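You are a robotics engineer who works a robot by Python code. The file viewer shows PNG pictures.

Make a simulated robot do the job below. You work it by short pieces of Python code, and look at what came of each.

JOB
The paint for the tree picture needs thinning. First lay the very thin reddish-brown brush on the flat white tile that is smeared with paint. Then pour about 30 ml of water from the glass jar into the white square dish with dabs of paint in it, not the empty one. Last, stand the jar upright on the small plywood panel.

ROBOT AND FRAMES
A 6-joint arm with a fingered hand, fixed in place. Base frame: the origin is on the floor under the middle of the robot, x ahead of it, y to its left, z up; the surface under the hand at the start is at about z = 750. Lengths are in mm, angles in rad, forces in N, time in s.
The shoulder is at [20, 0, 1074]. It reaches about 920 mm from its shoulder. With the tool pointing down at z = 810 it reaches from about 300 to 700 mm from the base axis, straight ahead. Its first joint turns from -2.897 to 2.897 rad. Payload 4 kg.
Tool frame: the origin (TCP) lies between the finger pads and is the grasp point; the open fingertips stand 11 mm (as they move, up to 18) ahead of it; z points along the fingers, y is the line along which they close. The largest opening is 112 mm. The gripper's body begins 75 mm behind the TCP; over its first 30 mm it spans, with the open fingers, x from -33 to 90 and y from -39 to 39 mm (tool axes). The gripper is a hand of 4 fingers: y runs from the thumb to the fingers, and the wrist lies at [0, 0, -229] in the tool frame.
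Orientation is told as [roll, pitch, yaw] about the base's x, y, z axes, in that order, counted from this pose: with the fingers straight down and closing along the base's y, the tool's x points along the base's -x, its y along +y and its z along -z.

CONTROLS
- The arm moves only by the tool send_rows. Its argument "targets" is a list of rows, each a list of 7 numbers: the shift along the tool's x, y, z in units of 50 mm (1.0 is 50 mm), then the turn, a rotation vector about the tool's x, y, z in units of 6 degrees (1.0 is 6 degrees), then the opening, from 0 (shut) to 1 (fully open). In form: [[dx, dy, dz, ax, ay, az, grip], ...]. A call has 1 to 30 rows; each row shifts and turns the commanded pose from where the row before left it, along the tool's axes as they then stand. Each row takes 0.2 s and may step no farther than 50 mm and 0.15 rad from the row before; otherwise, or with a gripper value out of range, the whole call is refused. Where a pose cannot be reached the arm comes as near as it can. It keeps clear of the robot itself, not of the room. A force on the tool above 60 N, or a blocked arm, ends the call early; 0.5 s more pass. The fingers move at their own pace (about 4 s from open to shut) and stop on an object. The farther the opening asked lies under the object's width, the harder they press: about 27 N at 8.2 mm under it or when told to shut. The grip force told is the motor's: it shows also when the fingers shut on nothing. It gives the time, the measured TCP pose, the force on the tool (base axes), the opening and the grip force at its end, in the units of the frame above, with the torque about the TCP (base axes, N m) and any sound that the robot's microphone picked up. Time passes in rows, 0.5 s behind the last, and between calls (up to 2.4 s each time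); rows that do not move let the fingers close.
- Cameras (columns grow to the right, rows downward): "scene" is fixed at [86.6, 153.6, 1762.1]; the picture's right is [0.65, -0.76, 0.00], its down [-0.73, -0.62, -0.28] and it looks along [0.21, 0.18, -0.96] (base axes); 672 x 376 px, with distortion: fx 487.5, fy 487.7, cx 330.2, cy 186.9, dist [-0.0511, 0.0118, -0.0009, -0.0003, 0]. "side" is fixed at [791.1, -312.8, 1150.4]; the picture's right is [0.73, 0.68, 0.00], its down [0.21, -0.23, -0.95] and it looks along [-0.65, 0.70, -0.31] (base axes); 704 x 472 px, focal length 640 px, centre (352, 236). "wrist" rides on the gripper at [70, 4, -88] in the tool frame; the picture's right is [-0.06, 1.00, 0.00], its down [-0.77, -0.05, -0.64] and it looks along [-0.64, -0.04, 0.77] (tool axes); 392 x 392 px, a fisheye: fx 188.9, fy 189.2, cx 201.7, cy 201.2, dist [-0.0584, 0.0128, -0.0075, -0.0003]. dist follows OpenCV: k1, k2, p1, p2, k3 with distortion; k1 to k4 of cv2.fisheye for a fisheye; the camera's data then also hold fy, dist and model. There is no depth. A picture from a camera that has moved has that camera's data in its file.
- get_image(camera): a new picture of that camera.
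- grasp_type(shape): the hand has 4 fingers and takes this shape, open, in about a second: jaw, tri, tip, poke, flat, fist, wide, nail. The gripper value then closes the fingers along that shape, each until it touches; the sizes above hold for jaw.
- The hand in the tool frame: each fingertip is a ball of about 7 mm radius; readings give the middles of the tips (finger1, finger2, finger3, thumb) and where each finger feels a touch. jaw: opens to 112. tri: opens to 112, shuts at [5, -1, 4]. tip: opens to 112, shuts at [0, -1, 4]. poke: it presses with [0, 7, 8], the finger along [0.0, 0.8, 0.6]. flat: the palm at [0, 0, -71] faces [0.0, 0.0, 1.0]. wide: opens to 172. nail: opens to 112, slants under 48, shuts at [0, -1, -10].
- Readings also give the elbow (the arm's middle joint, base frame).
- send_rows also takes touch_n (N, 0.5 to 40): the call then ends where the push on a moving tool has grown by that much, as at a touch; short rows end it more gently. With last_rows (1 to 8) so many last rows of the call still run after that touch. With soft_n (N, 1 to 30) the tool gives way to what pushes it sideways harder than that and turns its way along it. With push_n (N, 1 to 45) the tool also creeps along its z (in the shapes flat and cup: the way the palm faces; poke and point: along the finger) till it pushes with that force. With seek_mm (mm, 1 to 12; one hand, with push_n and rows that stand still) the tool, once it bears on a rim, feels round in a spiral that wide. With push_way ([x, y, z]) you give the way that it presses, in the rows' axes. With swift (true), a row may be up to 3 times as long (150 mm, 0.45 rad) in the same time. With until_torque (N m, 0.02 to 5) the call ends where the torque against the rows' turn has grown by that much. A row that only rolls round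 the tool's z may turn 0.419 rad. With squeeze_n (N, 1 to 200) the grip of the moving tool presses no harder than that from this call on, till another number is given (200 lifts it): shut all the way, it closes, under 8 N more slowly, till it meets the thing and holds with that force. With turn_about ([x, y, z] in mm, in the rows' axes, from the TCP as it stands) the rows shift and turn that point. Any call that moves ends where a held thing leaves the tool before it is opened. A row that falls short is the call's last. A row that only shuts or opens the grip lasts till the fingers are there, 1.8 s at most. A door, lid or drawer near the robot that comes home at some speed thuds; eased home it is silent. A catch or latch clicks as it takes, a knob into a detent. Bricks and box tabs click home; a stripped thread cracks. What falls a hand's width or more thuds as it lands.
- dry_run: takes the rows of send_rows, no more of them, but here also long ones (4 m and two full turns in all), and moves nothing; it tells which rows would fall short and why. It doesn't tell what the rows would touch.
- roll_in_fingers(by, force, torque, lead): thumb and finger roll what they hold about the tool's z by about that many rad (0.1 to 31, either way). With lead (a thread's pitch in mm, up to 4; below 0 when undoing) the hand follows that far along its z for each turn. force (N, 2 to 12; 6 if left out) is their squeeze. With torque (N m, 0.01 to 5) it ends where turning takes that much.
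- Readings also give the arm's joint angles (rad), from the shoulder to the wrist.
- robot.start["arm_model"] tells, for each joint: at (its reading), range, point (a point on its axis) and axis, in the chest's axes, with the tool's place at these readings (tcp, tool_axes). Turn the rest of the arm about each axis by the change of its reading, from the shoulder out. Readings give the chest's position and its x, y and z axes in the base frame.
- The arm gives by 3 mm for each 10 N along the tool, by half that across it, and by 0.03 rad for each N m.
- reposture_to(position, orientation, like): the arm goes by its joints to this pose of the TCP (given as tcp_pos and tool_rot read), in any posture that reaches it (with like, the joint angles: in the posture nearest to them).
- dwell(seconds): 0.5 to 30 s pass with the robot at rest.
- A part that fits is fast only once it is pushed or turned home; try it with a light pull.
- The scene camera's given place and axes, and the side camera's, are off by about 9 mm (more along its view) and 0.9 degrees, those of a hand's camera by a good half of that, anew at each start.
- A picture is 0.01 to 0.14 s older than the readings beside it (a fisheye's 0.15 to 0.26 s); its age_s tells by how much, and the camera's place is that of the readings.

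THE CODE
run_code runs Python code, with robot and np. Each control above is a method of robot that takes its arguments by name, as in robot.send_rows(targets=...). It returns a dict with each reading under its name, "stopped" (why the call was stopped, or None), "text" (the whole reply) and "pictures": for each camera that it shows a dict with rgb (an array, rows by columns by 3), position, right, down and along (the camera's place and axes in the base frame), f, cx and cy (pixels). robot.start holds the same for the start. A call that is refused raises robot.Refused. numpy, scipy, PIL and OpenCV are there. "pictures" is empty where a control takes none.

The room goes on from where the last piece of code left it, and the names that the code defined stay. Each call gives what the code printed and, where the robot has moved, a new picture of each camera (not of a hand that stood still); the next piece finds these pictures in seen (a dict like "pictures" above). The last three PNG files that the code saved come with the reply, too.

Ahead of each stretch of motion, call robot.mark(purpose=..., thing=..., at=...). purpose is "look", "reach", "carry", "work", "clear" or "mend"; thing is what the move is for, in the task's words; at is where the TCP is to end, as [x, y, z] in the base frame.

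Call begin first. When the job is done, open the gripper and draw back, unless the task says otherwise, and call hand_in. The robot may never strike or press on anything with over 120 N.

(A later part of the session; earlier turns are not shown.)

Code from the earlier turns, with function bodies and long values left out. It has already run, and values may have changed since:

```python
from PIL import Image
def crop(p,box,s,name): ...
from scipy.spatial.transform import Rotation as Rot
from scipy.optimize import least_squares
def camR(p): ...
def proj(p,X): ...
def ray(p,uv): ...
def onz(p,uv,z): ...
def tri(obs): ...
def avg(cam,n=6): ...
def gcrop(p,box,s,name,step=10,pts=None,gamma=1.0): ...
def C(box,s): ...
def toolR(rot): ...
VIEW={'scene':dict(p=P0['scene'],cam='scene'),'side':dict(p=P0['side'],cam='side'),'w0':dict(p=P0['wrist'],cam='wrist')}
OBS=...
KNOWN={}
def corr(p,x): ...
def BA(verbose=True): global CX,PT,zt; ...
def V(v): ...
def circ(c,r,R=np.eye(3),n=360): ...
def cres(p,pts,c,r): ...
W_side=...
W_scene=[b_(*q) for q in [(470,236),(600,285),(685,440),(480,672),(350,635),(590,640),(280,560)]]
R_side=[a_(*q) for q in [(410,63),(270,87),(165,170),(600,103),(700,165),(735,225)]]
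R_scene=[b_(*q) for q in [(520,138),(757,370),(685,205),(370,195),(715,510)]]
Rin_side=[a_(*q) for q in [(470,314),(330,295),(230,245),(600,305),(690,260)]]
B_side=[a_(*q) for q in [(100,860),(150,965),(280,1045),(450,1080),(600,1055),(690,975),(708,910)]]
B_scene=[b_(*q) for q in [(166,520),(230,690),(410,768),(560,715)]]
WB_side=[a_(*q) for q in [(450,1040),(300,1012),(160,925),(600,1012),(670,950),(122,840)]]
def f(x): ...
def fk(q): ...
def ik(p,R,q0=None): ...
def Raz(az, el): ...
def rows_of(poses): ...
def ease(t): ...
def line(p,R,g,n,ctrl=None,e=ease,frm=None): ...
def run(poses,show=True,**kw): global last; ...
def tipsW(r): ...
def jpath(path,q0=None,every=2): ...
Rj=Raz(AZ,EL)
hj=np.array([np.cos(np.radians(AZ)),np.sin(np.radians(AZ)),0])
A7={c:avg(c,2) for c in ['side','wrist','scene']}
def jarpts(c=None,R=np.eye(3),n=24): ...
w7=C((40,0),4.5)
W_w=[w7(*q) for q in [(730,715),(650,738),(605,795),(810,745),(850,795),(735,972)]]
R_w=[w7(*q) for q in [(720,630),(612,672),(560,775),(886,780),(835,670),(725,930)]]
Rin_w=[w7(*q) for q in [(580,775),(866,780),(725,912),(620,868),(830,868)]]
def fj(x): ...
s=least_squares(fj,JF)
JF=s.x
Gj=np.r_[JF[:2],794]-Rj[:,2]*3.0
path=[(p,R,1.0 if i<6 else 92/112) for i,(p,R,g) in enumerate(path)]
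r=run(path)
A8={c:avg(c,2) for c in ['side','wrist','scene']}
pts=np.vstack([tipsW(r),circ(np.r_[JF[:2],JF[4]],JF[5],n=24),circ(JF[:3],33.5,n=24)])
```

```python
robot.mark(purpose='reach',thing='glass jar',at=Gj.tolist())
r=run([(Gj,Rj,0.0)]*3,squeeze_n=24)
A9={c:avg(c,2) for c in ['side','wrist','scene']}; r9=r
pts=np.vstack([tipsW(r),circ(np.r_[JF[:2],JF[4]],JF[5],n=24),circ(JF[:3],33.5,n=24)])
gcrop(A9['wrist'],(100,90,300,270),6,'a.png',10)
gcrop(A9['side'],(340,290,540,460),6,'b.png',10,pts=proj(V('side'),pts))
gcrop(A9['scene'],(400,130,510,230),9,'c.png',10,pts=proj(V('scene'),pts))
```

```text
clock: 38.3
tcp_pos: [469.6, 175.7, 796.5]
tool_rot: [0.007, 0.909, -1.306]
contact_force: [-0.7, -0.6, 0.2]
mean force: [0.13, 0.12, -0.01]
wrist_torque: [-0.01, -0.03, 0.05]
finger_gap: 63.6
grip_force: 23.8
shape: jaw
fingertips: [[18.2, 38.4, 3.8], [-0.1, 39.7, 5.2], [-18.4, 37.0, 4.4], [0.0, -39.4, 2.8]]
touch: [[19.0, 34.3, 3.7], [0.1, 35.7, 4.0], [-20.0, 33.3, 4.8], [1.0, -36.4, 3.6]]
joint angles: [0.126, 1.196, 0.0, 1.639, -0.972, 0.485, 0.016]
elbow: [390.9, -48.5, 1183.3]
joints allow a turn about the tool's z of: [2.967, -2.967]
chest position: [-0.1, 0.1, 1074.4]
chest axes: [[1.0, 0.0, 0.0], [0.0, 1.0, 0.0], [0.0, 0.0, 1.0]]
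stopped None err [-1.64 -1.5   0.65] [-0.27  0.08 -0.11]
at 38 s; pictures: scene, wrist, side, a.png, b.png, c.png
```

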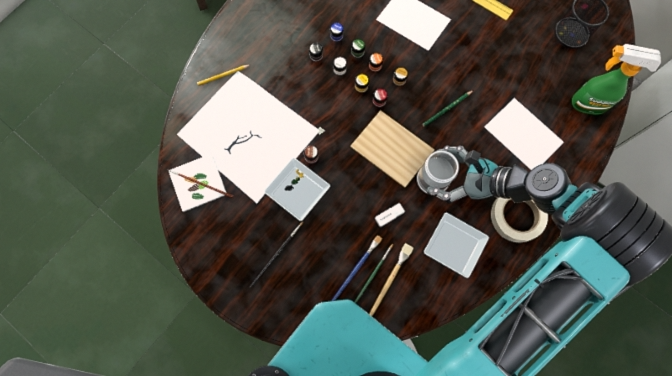

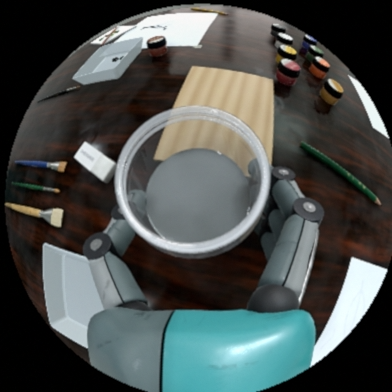

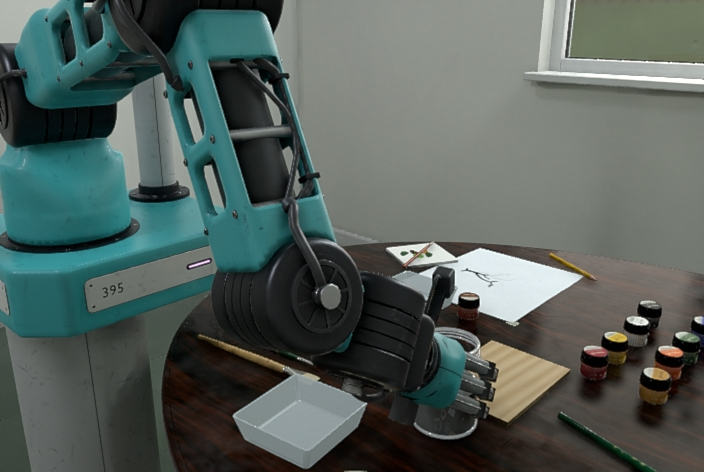

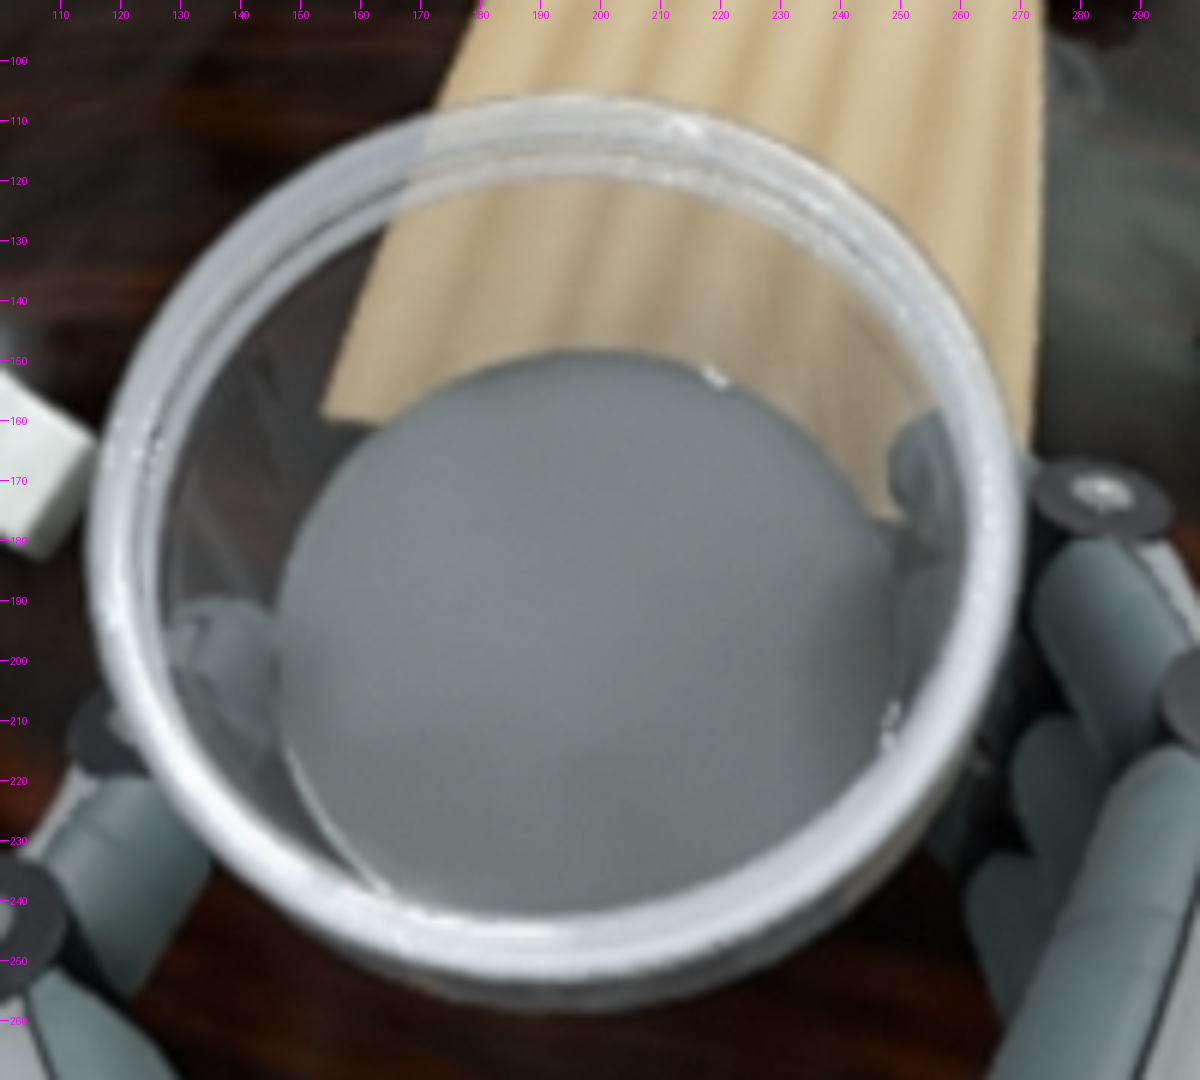

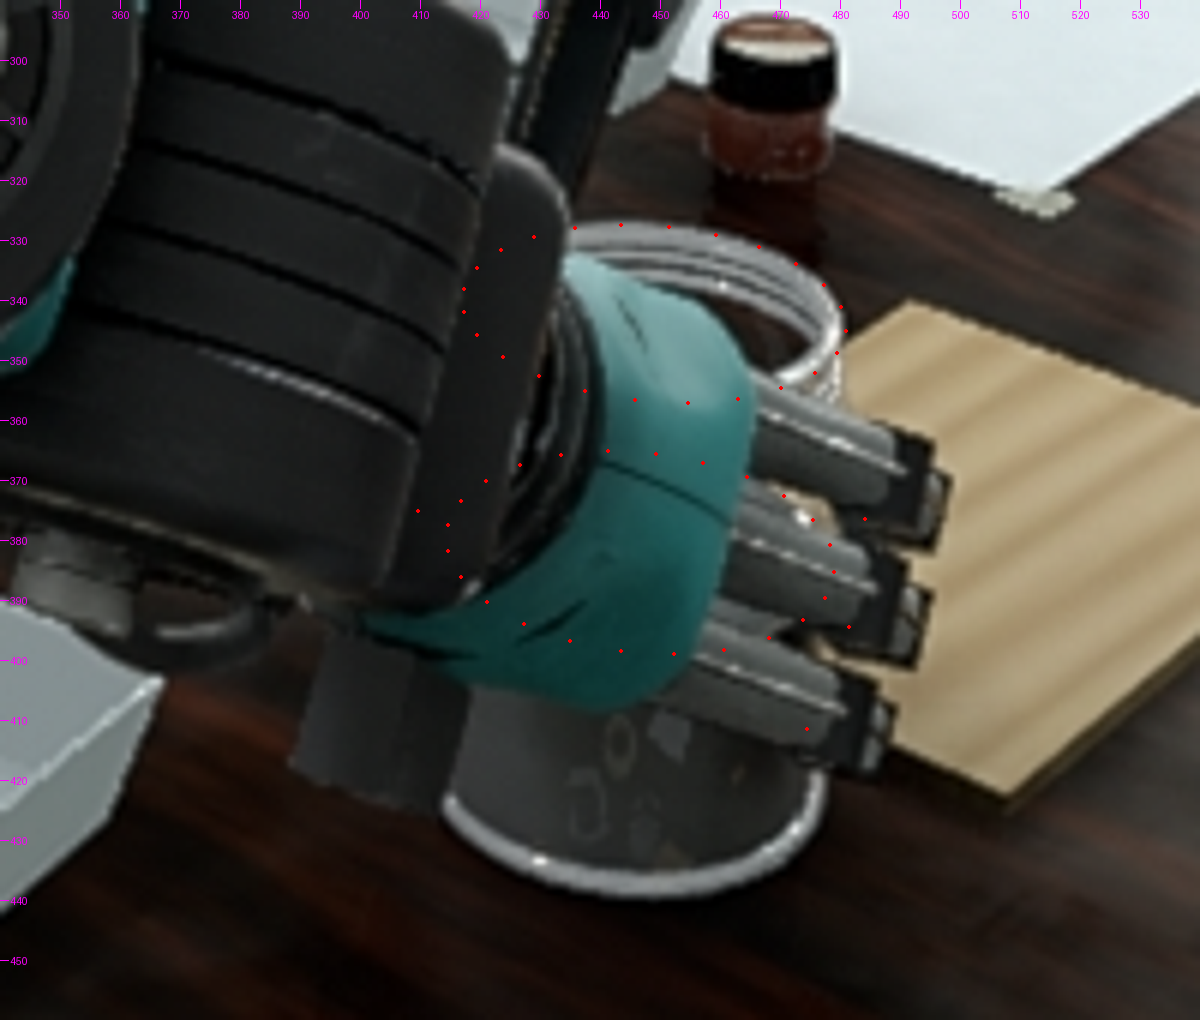

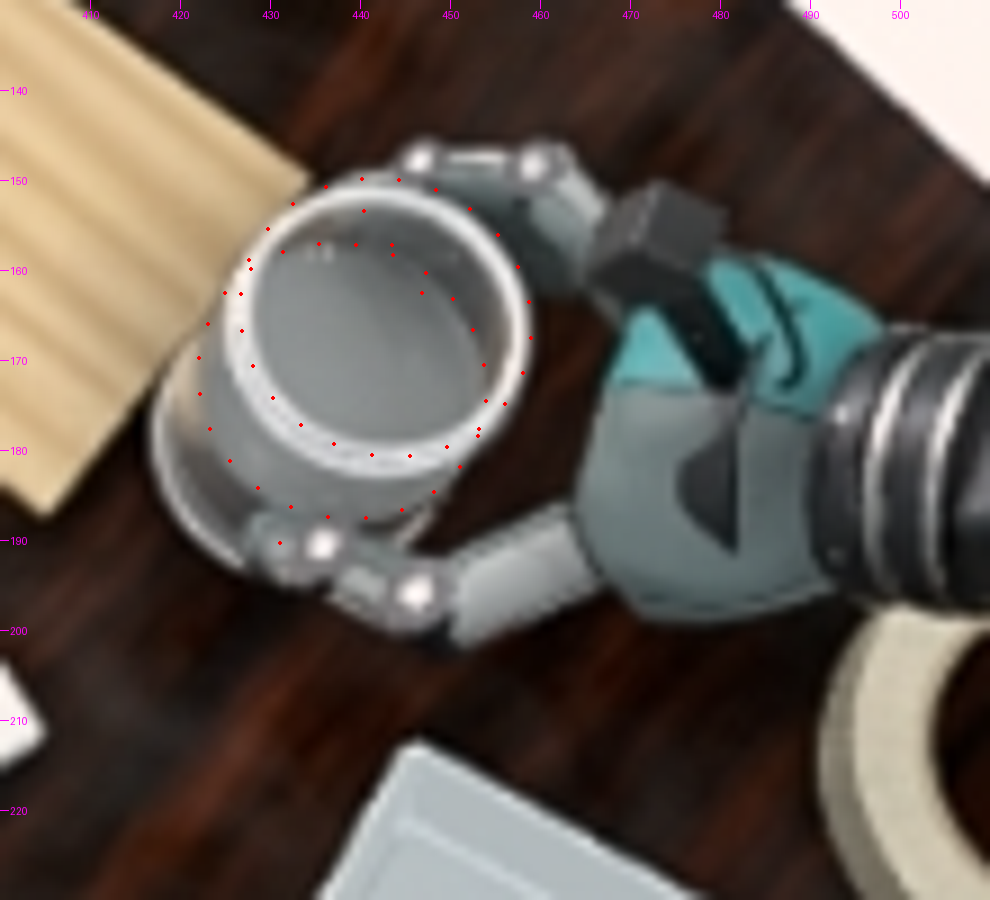

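```python
from scipy.optimize import brentq
def seg(r,a):  # area of disc with x>a
    a=np.clip(a,-r,r); return r*r*np.arccos(a/r)-a*np.sqrt(r*r-a*a)
def vol(th,lipr,liph,rb=33.6,rn=30.,hb=5.5,sh=(77,85),H=95):
    h=np.linspace(hb,H,900); r=np.interp(h,sh,[rb,rn]); a=lipr-(liph-h)/np.tan(np.radians(th))
    return np.trapezoid(seg(r,a),h)/1000 if hasattr(np,'trapezoid') else np.trapz(seg(r,a),h)/1000
V0=np.pi*33.6**2*(48.2-5.5)/1000; print('V0',V0)
for nm,kw in dict(M1=dict(lipr=30,liph=95),M1b=dict(lipr=28.6,liph=95,rn=28.6),M2=dict(lipr=33.6,liph=95,rn=33.6),M3=dict(lipr=30,liph=95,rn=33.6)).items():
    print(nm,[round(brentq(lambda t:vol(t,**kw)-(V0-d),20,89),1) for d in [0,10,20,25,30,35,40]])
# jar frame: x = pour direction, z = axis, origin base centre
JR0=np.array([hj,np.cross([0,0,1],hj),[0,0,1]]).T; JP0=np.array([469.9,179.3,750.])
J_R=Rj.T@JR0; J_p=Rj.T@(JP0-Gj)
LIP=np.array([31,0,95.])
def jarR(az,tilt): return Rot.from_euler('ZY',[az,tilt],degrees=True).as_matrix()
def pose_pt(P,az,tilt,pt=LIP):
    Q=jarR(az,tilt); R=Q@J_R.T; base=np.array(P,float)-Q@pt; return base-R@J_p,R
JS=np.vstack([circ([0,0,h],np.interp(h,[77,85],[36.3,32.5]),n=48) for h in np.linspace(0,95,39)])
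def clear(p,R):
    X=p+(J_p+JS@J_R.T)@R.T
    lo=np.array([212,335,750]);hi=np.array([313,439,781.5])
    return round(X[:,2].min()-750,1), round(np.linalg.norm(np.maximum(0,np.maximum(lo-X,X-hi)),axis=1).min(),1)
for t,z in [(45,835),(50,830),(55,824),(58,821),(62,818),(66,815),(70,813)]:
    p,R=pose_pt([264,372,z],98,t); print(t,p,clear(p,R),ik(p,R,last['joint angles']))
```

```text
V0 151.4454752818005
M1 [57.1, 58.8, 60.5, 61.4, 62.3, 63.2, 64.1]
M1b [58.2, 59.9, 61.7, 62.6, 63.5, 64.4, 65.3]
M2 [54.3, 56.0, 57.7, 58.5, 59.4, 60.2, 61.1]
M3 [57.4, 59.1, 60.9, 61.8, 62.7, 63.5, 64.5]
45 [272.86 314.32 823.84] (np.float64(14.1), np.float64(5.9)) (array([-0.82,  0.73,  0.  ,  2.21, -0.1 ,  0.13,  0.7 ]), 0.0)
50 [272.97 313.57 823.97] (np.float64(14.9), np.float64(7.7)) (array([-0.87,  0.74,  0.  ,  2.16, -0.03,  0.22,  0.74]), 0.0)
55 [273.01 313.28 823.15] (np.float64(15.2), np.float64(8.0)) (array([-0.92,  0.75,  0.  ,  2.11,  0.04,  0.31,  0.77]), 0.0)
58 [273.   313.31 823.26] (np.float64(16.2), np.float64(8.4)) (array([-0.95,  0.77,  0.  ,  2.08,  0.08,  0.37,  0.78]), 0.0)
62 [272.96 313.61 824.39] (np.float64(18.7), np.float64(9.4)) (array([-0.98,  0.78,  0.  ,  2.04,  0.13,  0.45,  0.79]), 0.0)
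66 [272.88 314.19 825.5 ] (np.float64(21.5), np.float64(10.1)) (array([-1.02,  0.8 ,  0.  ,  1.99,  0.18,  0.53,  0.8 ]), 0.0)
70 [272.76 315.06 827.55] (np.float64(25.5), np.float64(11.5)) (array([-1.05,  0.83,  0.  ,  1.94,  0.23,  0.61,  0.8 ]), 0.0)
at 38 s; pictures: none, as the robot has not moved
```

```python
AZP=98
def lipz(t): return np.interp(t,[45,50,55,58,62,66,70],[838,832,826,823,819,816,814])
def pourpose(t): return pose_pt([264,372,lipz(t)],AZP,t)
pp,Rp=pourpose(48)
n=24; path=[]
base=line(pp,Rp,0.0,n,ctrl=[Gj+[0,0,75],pp+[25,-45,30]])
rv=Rot.from_matrix(Rj.T@Rp).as_rotvec()
for i,(p,_,g) in enumerate(base):
    s=ease(np.clip(((i+1)/n-0.17)/0.83,0,1)); path.append((p,Rj@Rot.from_rotvec(rv*s).as_matrix(),0.0))
print([tuple(map(float,clear(p,R))) for p,R,g in path]); print(robot.dry_run(targets=rows_of(path))['text'])
assert min(clear(p,R)[1] for p,R,g in path)>6
robot.mark(purpose='carry',thing='glass jar',at=pp.tolist())
r=run(path)
B0={c:avg(c,4) for c in ['side','wrist','scene']}; rb0=r
gcrop(B0['wrist'],(80,0,320,280),5,'a.png',10)
gcrop(B0['side'],(300,190,480,335),7,'b.png',10)
```

```text
[(1.0, 184.7), (3.8, 184.6), (8.2, 183.9), (13.9, 182.3), (20.3, 179.2), (26.7, 174.4), (32.7, 167.4), (37.8, 158.1), (41.7, 146.6), (44.4, 132.8), (45.7, 117.5), (45.6, 101.5), (44.3, 85.4), (42.0, 70.4), (39.0, 57.4), (35.5, 46.8), (31.9, 38.3), (28.3, 30.6), (25.1, 24.0), (22.2, 18.5), (19.9, 14.3), (18.3, 11.3), (17.2, 9.5), (16.9, 8.9)]
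every row is in reach
fingertips at the last pose, as now bent (base frame): [[308.0, 339.0, 824.0], [312.0, 320.0, 822.0], [312.0, 301.0, 822.0], [233.0, 309.0, 824.0]]
clock: 43.4
tcp_pos: [272.3, 313.2, 827.0]
tool_rot: [0.0, 0.076, -1.434]
contact_force: [0.6, 0.1, -2.4]
wrist_torque: [0.02, 0.0, -0.01]
finger_gap: 63.6
grip_force: 24.0
shape: jaw
fingertips: [[18.2, 38.4, 3.8], [-0.1, 39.7, 5.2], [-18.4, 37.0, 4.4], [0.0, -39.4, 2.8]]
touch: [[19.0, 34.3, 4.3], [-0.4, 35.6, 3.4], [-19.1, 33.6, 5.4], [0.8, -35.9, 3.5]]
joint angles: [-0.85, 0.726, 0.0, 2.187, -0.058, 0.178, 0.724]
elbow: [208.3, 217.9, 1342.3]
joints allow a turn about the tool's z of: [2.269, -3.665]
chest position: [-0.1, 0.1, 1074.4]
chest axes: [[1.0, 0.0, 0.0], [0.0, 1.0, 0.0], [0.0, 0.0, 1.0]]
stopped None err [-0.63 -0.62  0.69] [-0.01  0.35  0.16]
at 44 s; pictures: scene, wrist, side, a.png, b.png
```

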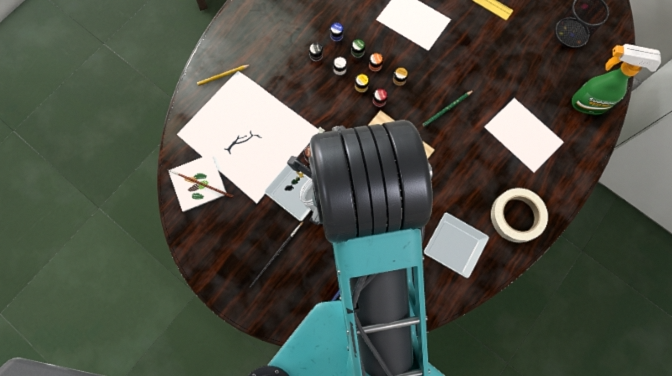

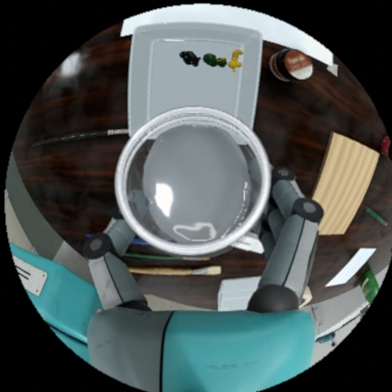

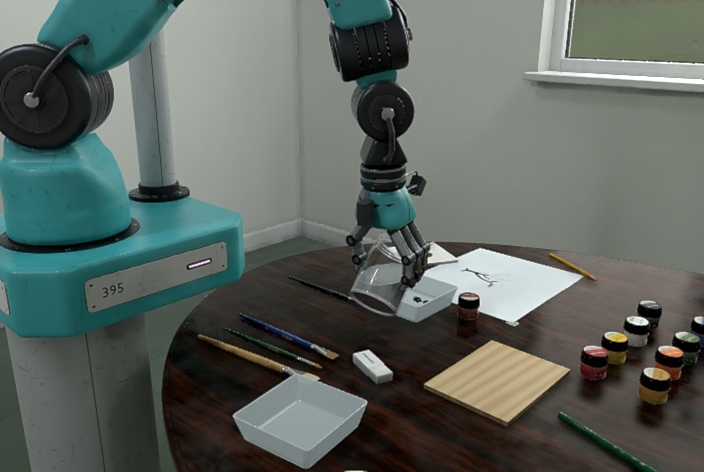

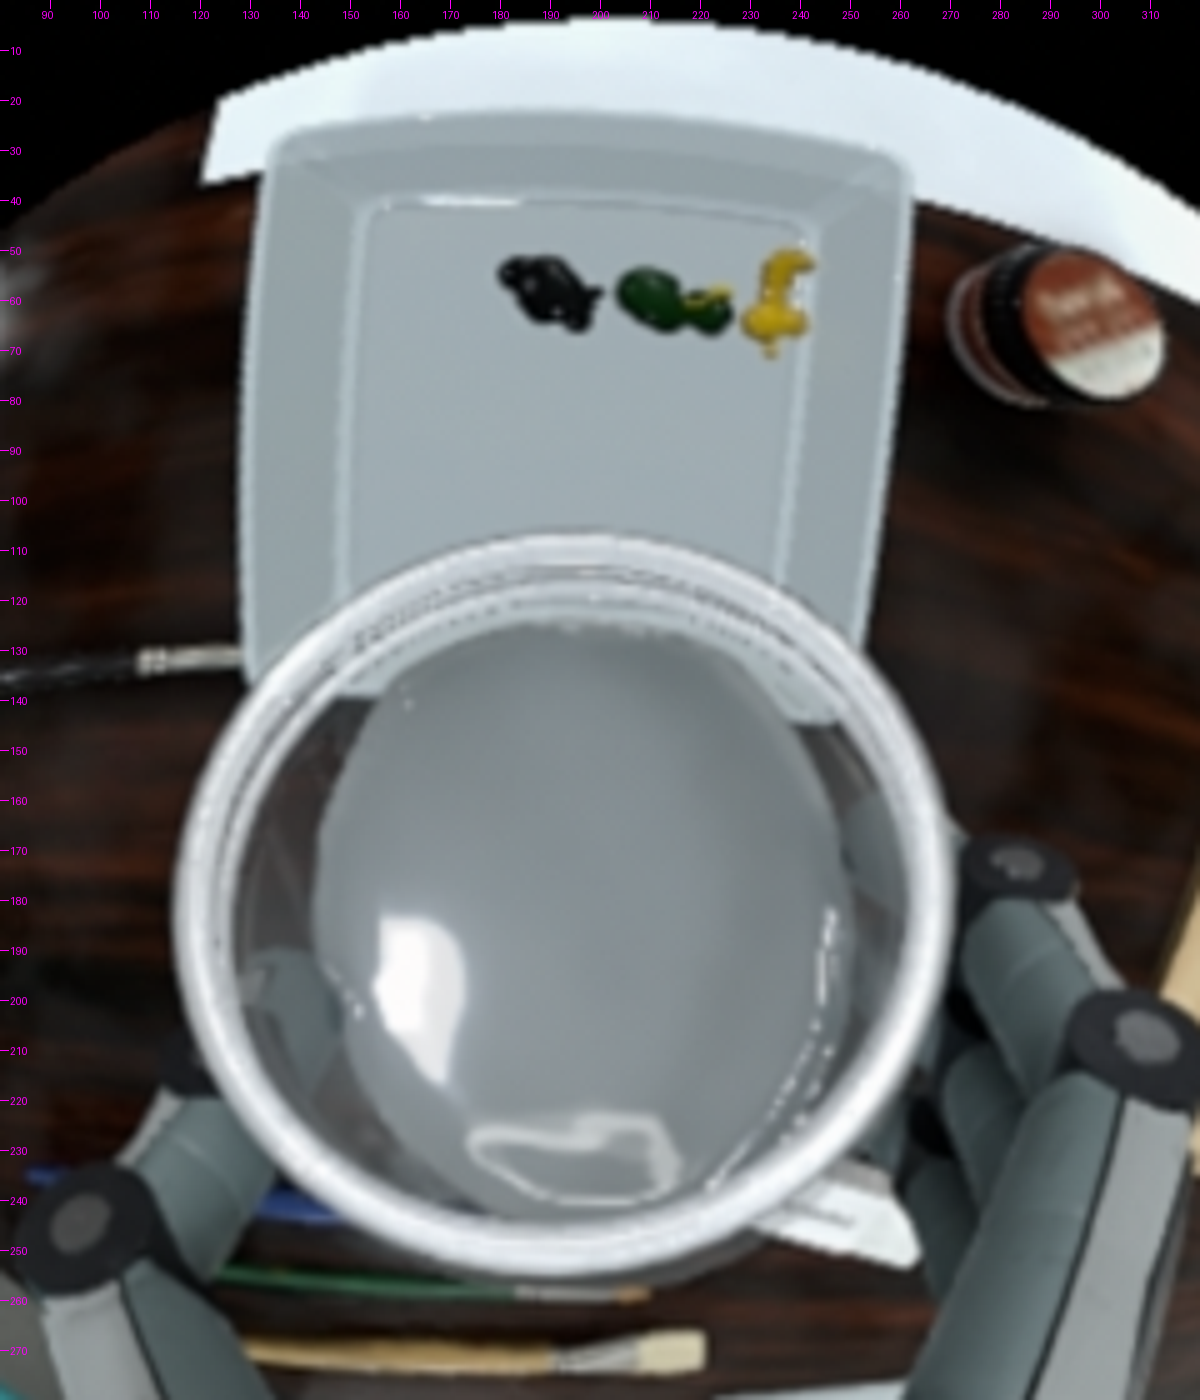

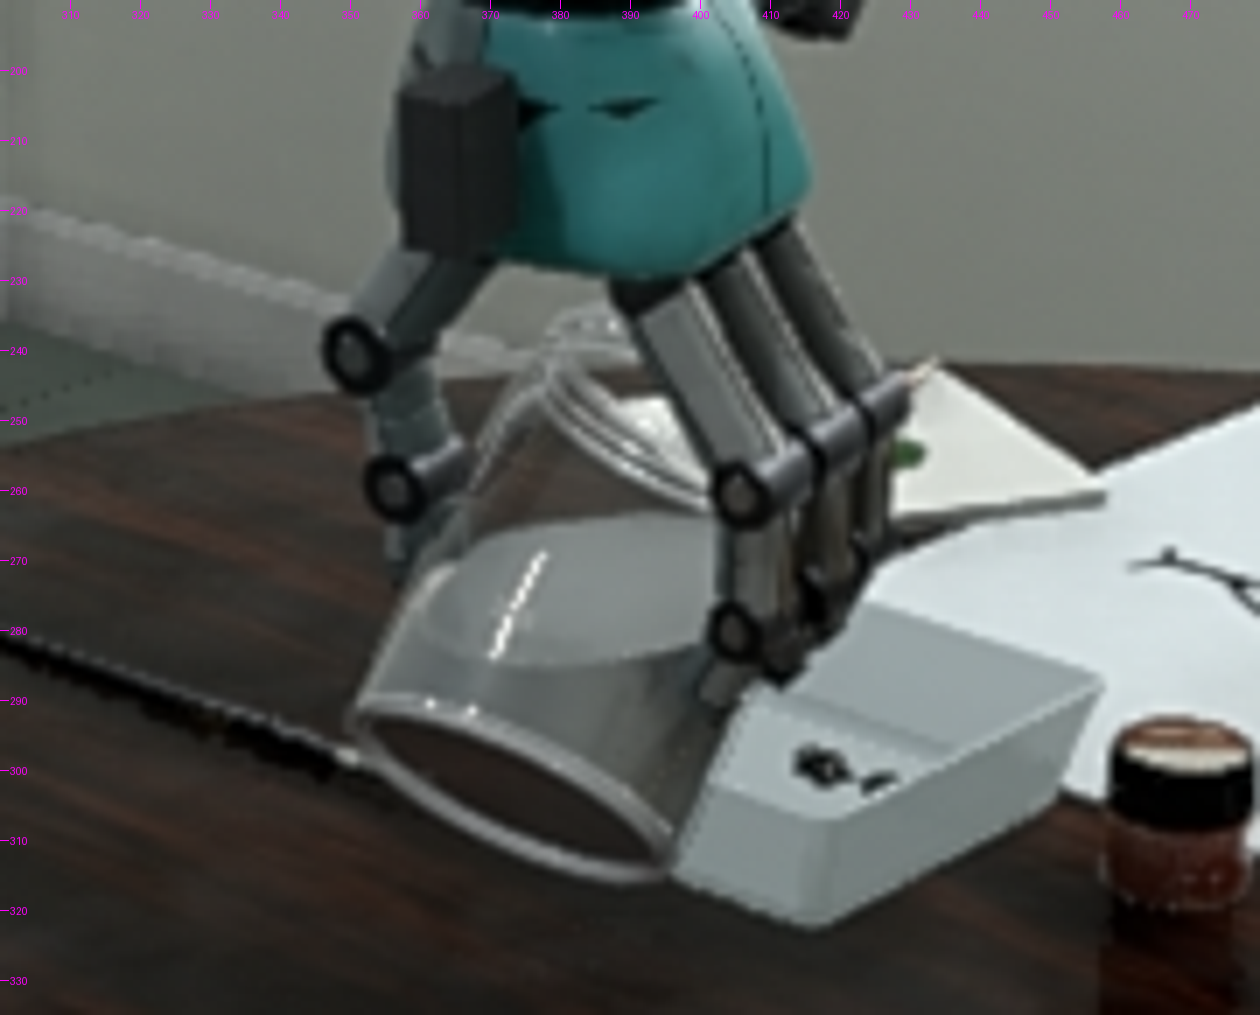

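```python
import time
t=time.time()
Wt0=[robot.dwell(seconds=15)['mean force'] for i in range(3)]; print(Wt0, time.time()-t)
B0b={c:avg(c,4) for c in ['side','wrist']}
def jarpose(r):
    R=toolR(r['tool_rot']); return np.array(r['tcp_pos'])+R@J_pm, R@J_Rm
R9=toolR(r9['tool_rot']); J_Rm=R9.T@JR0; J_pm=R9.T@(JP0-np.array(r9['tcp_pos']))
def tilt(r): return np.degrees(np.arccos(jarpose(r)[1][2,2]))
def surf(r,Vv,rb=33.6,rn=30,hb=5.5,n=48):
    b,Q=jarpose(r); th=tilt(r)
    h0=brentq(lambda h:vol(th,0,h,rb=rb,rn=rn,hb=hb)-Vv,-50,150); out=[]
    for a in np.linspace(0,2*np.pi,n,endpoint=False):
        rr=rb
        for k in range(30):
            h=h0+rr*np.cos(a)*np.tan(np.radians(th)); rr=0.5*rr+0.5*np.interp(h,[77,85],[rb,rn])
        x,y=rr*np.cos(a),rr*np.sin(a)
        if h<hb: h=hb; x=(hb-h0)/np.tan(np.radians(th))
        out.append(b+Q@[x,y,h])
    return np.array(out)
print(tilt(rb0))
b,Q=jarpose(rb0); pts=np.vstack([jarpts(b,Q),surf(rb0,V0)])
gcrop(B0b['wrist'],(80,0,320,280),5,'a.png',10,pts=proj(corr(B0b['wrist'],CX['wrist']),pts))
gcrop(B0b['side'],(335,220,465,330),10,'b.png',10,pts=proj(V('side'),pts))
```

```text
[[-0.02, 0.05, -3.03], [0.12, 0.05, -3.04], [0.01, -0.03, -3.0]] 54.50025010108948
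47.72854677327671
at 89 s; pictures: scene, wrist, side, a.png, b.png
```

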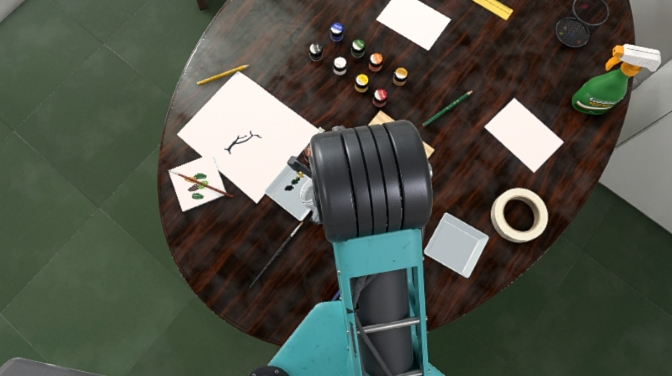

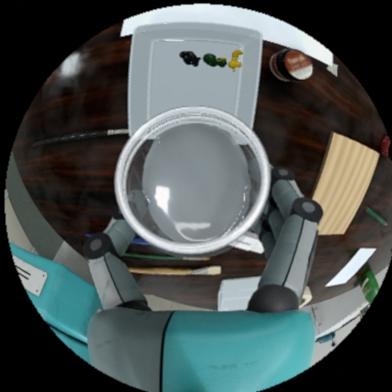

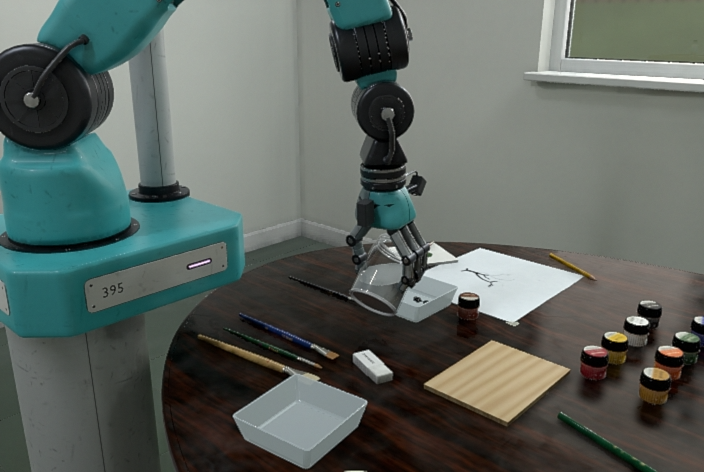

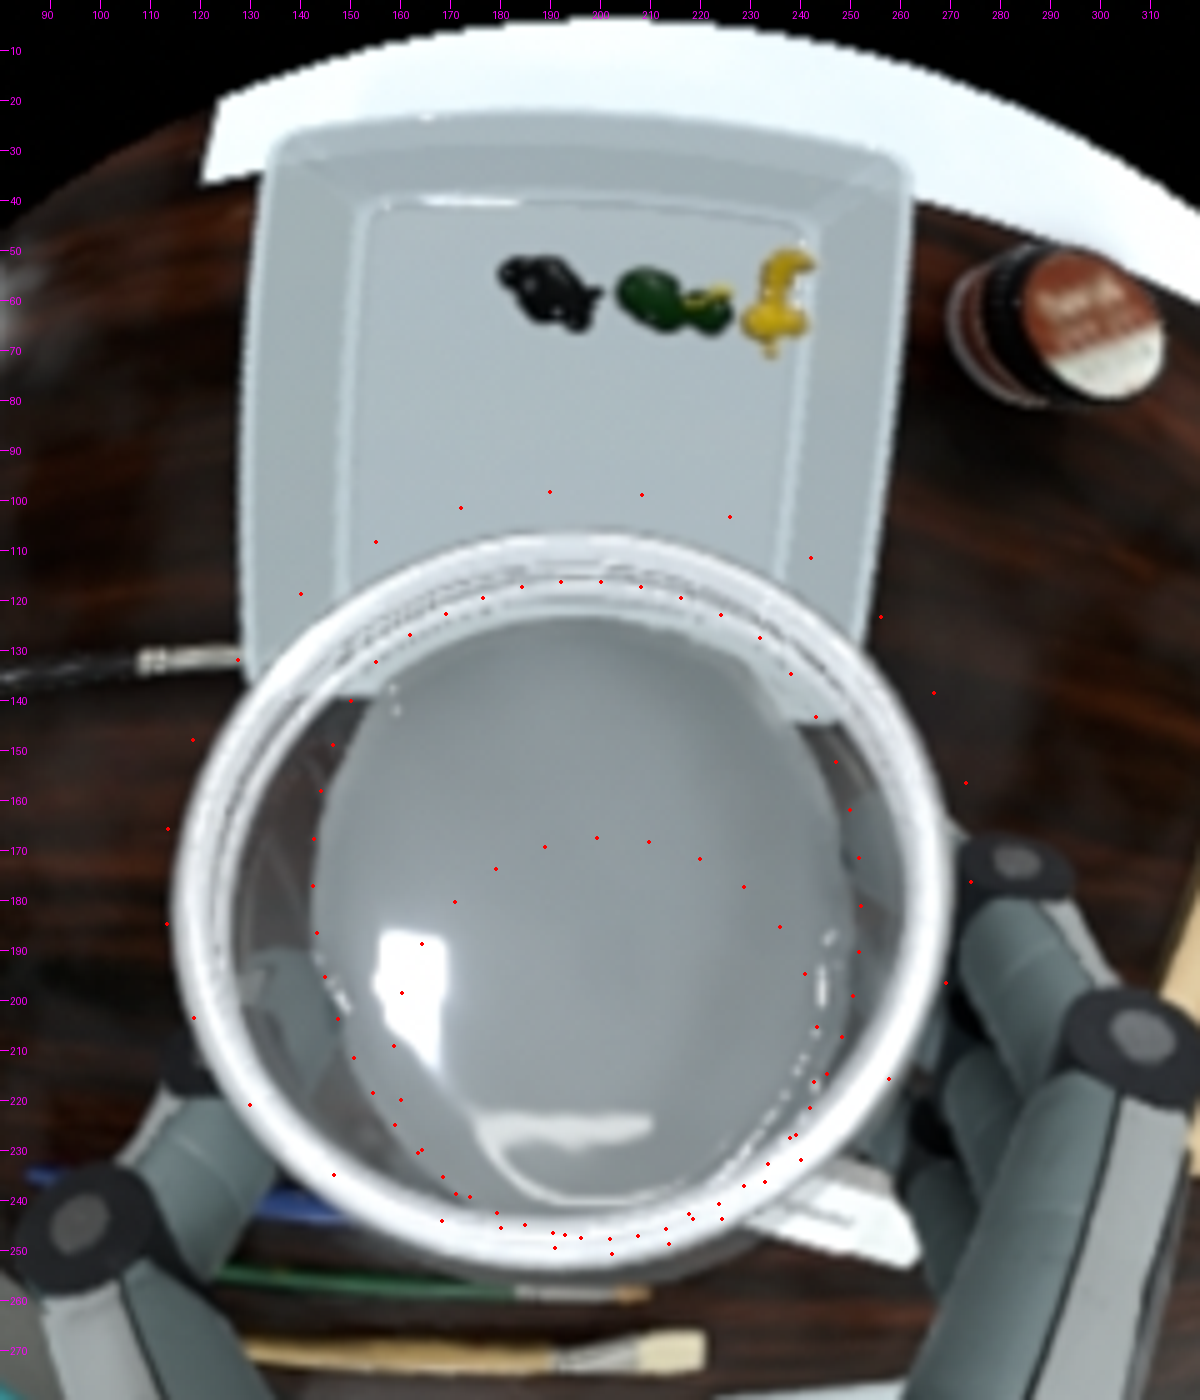

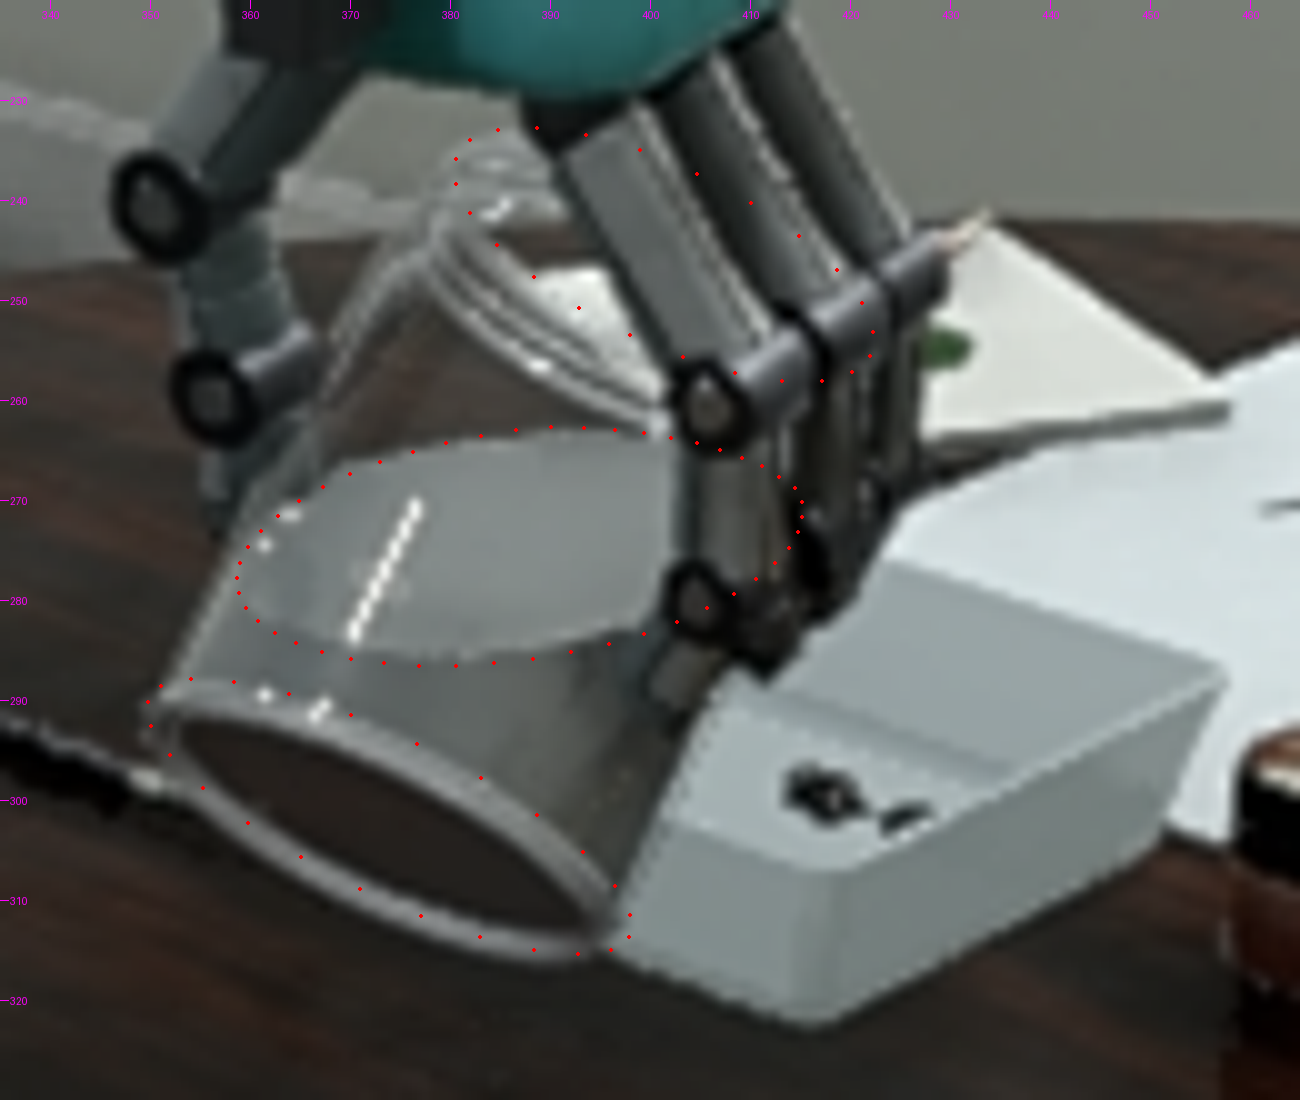

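```python
TILT=48
def tip_to(t1,n):
    global TILT
    path=[(*pourpose(TILT+(t1-TILT)*ease(i/n)),0.0) for i in range(1,n+1)]
    robot.mark(purpose='work',thing='water from the glass jar into the white square dish with dabs of paint',at=path[-1][0].tolist())
    r=run(path,show=False); TILT=t1; print('tilt',tilt(r),r.get('sound'),r['clock']); return r
r=tip_to(59,13); rb1=r
B1={c:avg(c,1) for c in ['wrist','side']}
gcrop(B1['wrist'],(80,0,320,280),5,'a.png',10)
gcrop(B1['side'],(335,220,465,330),10,'b.png',10)
```

```text
stopped None err [0.   1.54 0.41] [ 0.07 -0.05  0.1 ]
tilt 59.13054722723439 None 91.6
at 92 s; pictures: scene, wrist, side, a.png, b.png
```

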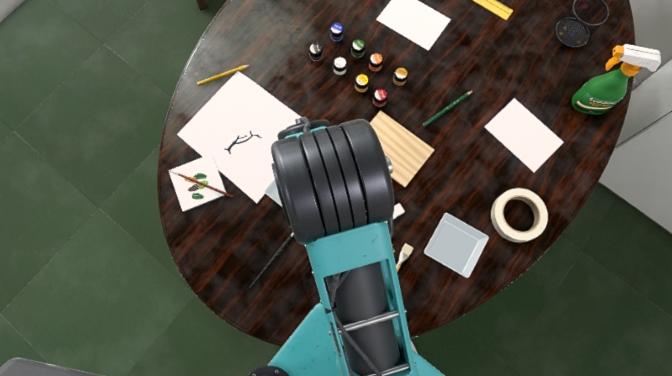

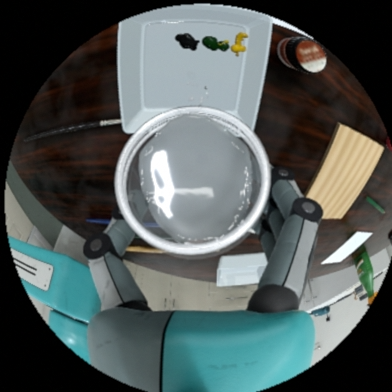

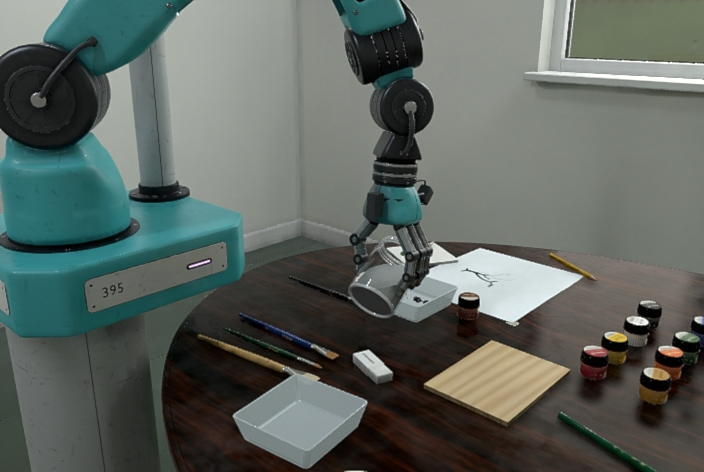

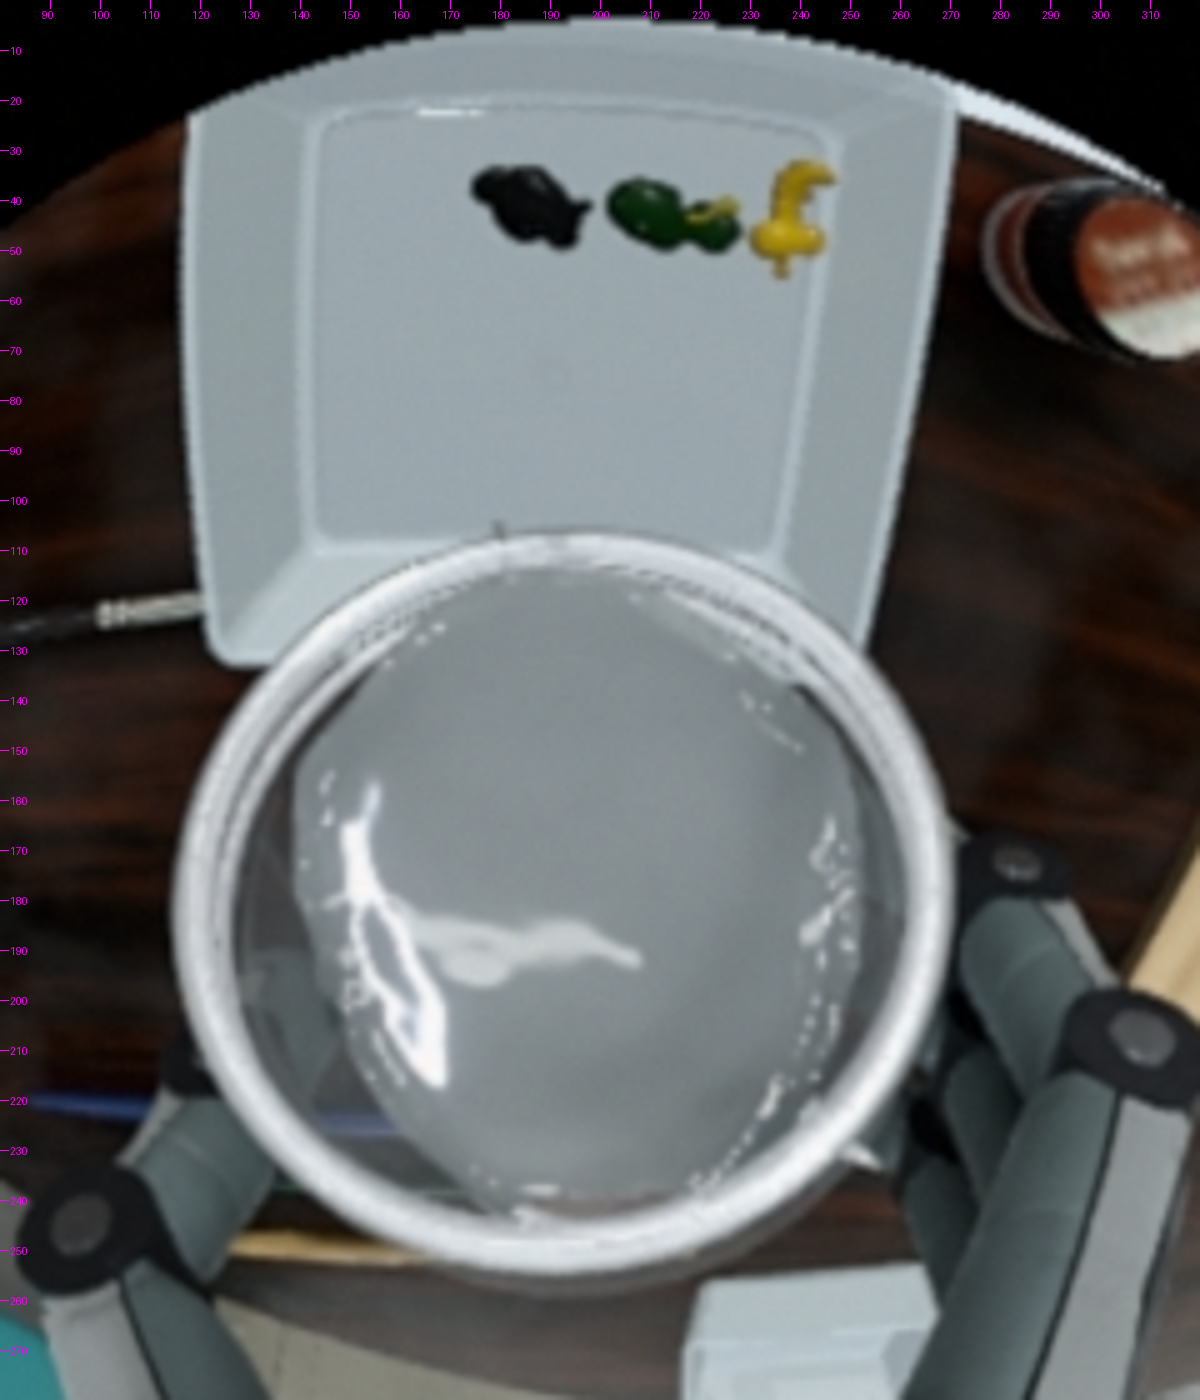

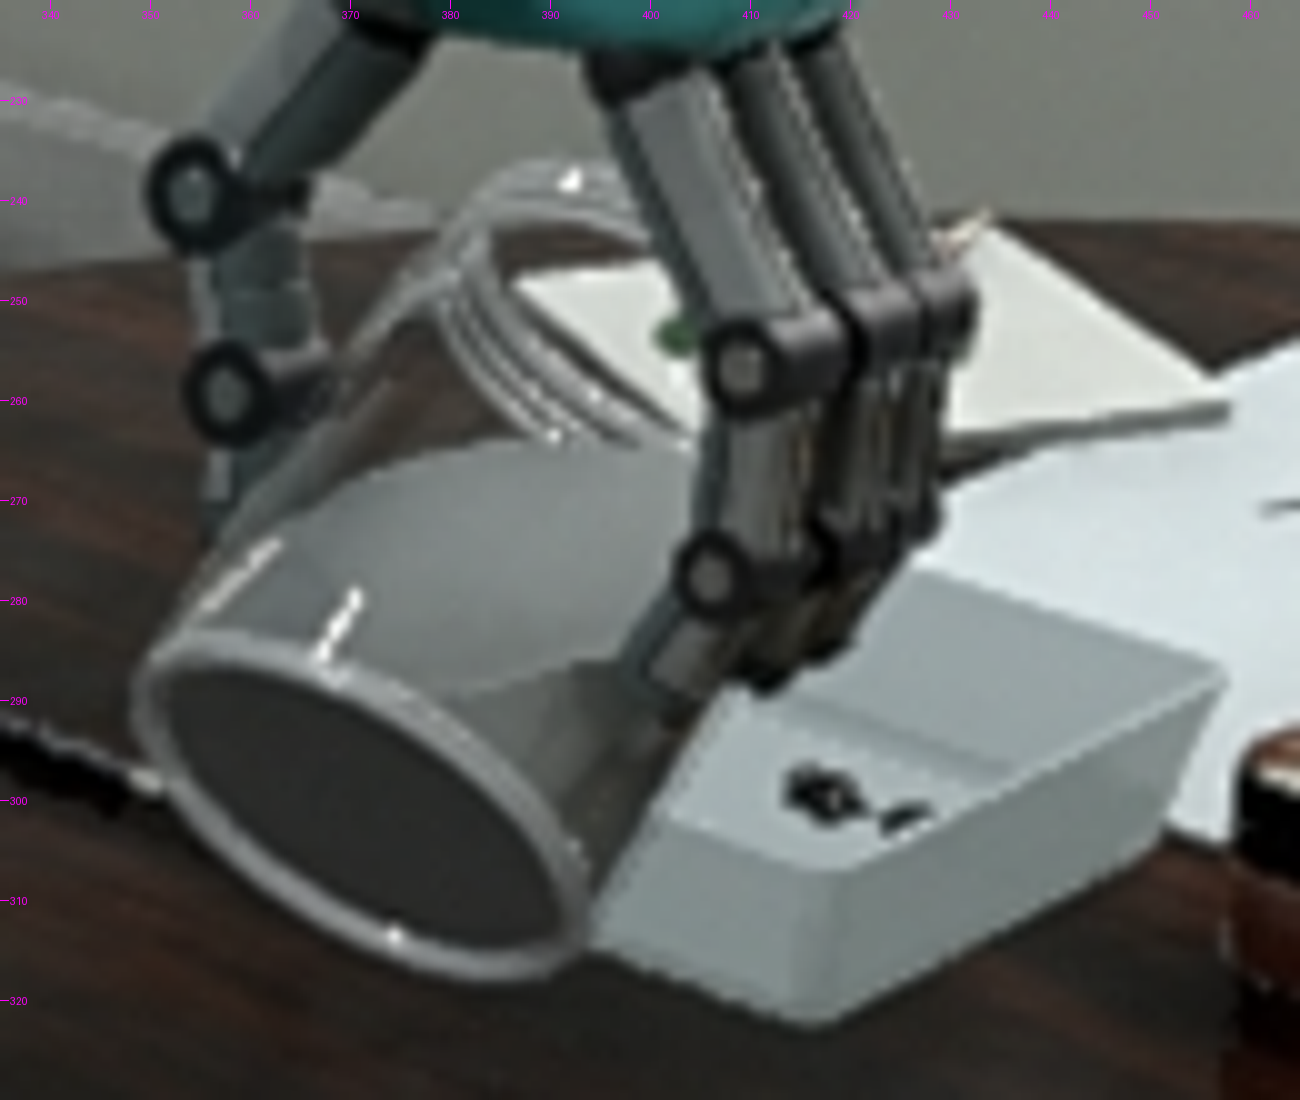

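```python
def strip(ps,box,s,name,cols=3):
    ims=[np.array(Image.fromarray(p['rgb']).crop(box).resize((int((box[2]-box[0])*s),int((box[3]-box[1])*s)),Image.BICUBIC)) for p in ps]
    while len(ims)%cols: ims.append(ims[0]*0)
    Image.fromarray(np.vstack([np.hstack(ims[i:i+cols]) for i in range(0,len(ims),cols)])).save(name)
ws=[seen['wrist']];ss=[seen['side']]
for s_ in [1,2,4]:
    d=robot.dwell(seconds=s_); print(d['clock'],d['mean force'],tilt(d),[l for l in d['text'].split('\n') if 'sound' in l]); ws.append(avg('wrist',1)); ss.append(avg('side',1))
strip(ws,(100,0,290,265),3.2,'a.png',2); strip(ss,(335,220,465,340),5,'b.png',2)
```

```text
93.3 [-0.05, 0.06, -2.94] 59.13054722723439 []
95.3 [0.02, -0.08, -2.99] 59.13054722723439 []
99.3 [-0.01, -0.1, -3.01] 59.13054722723439 []
at 99 s; pictures: scene, wrist, side, a.png, b.png
```

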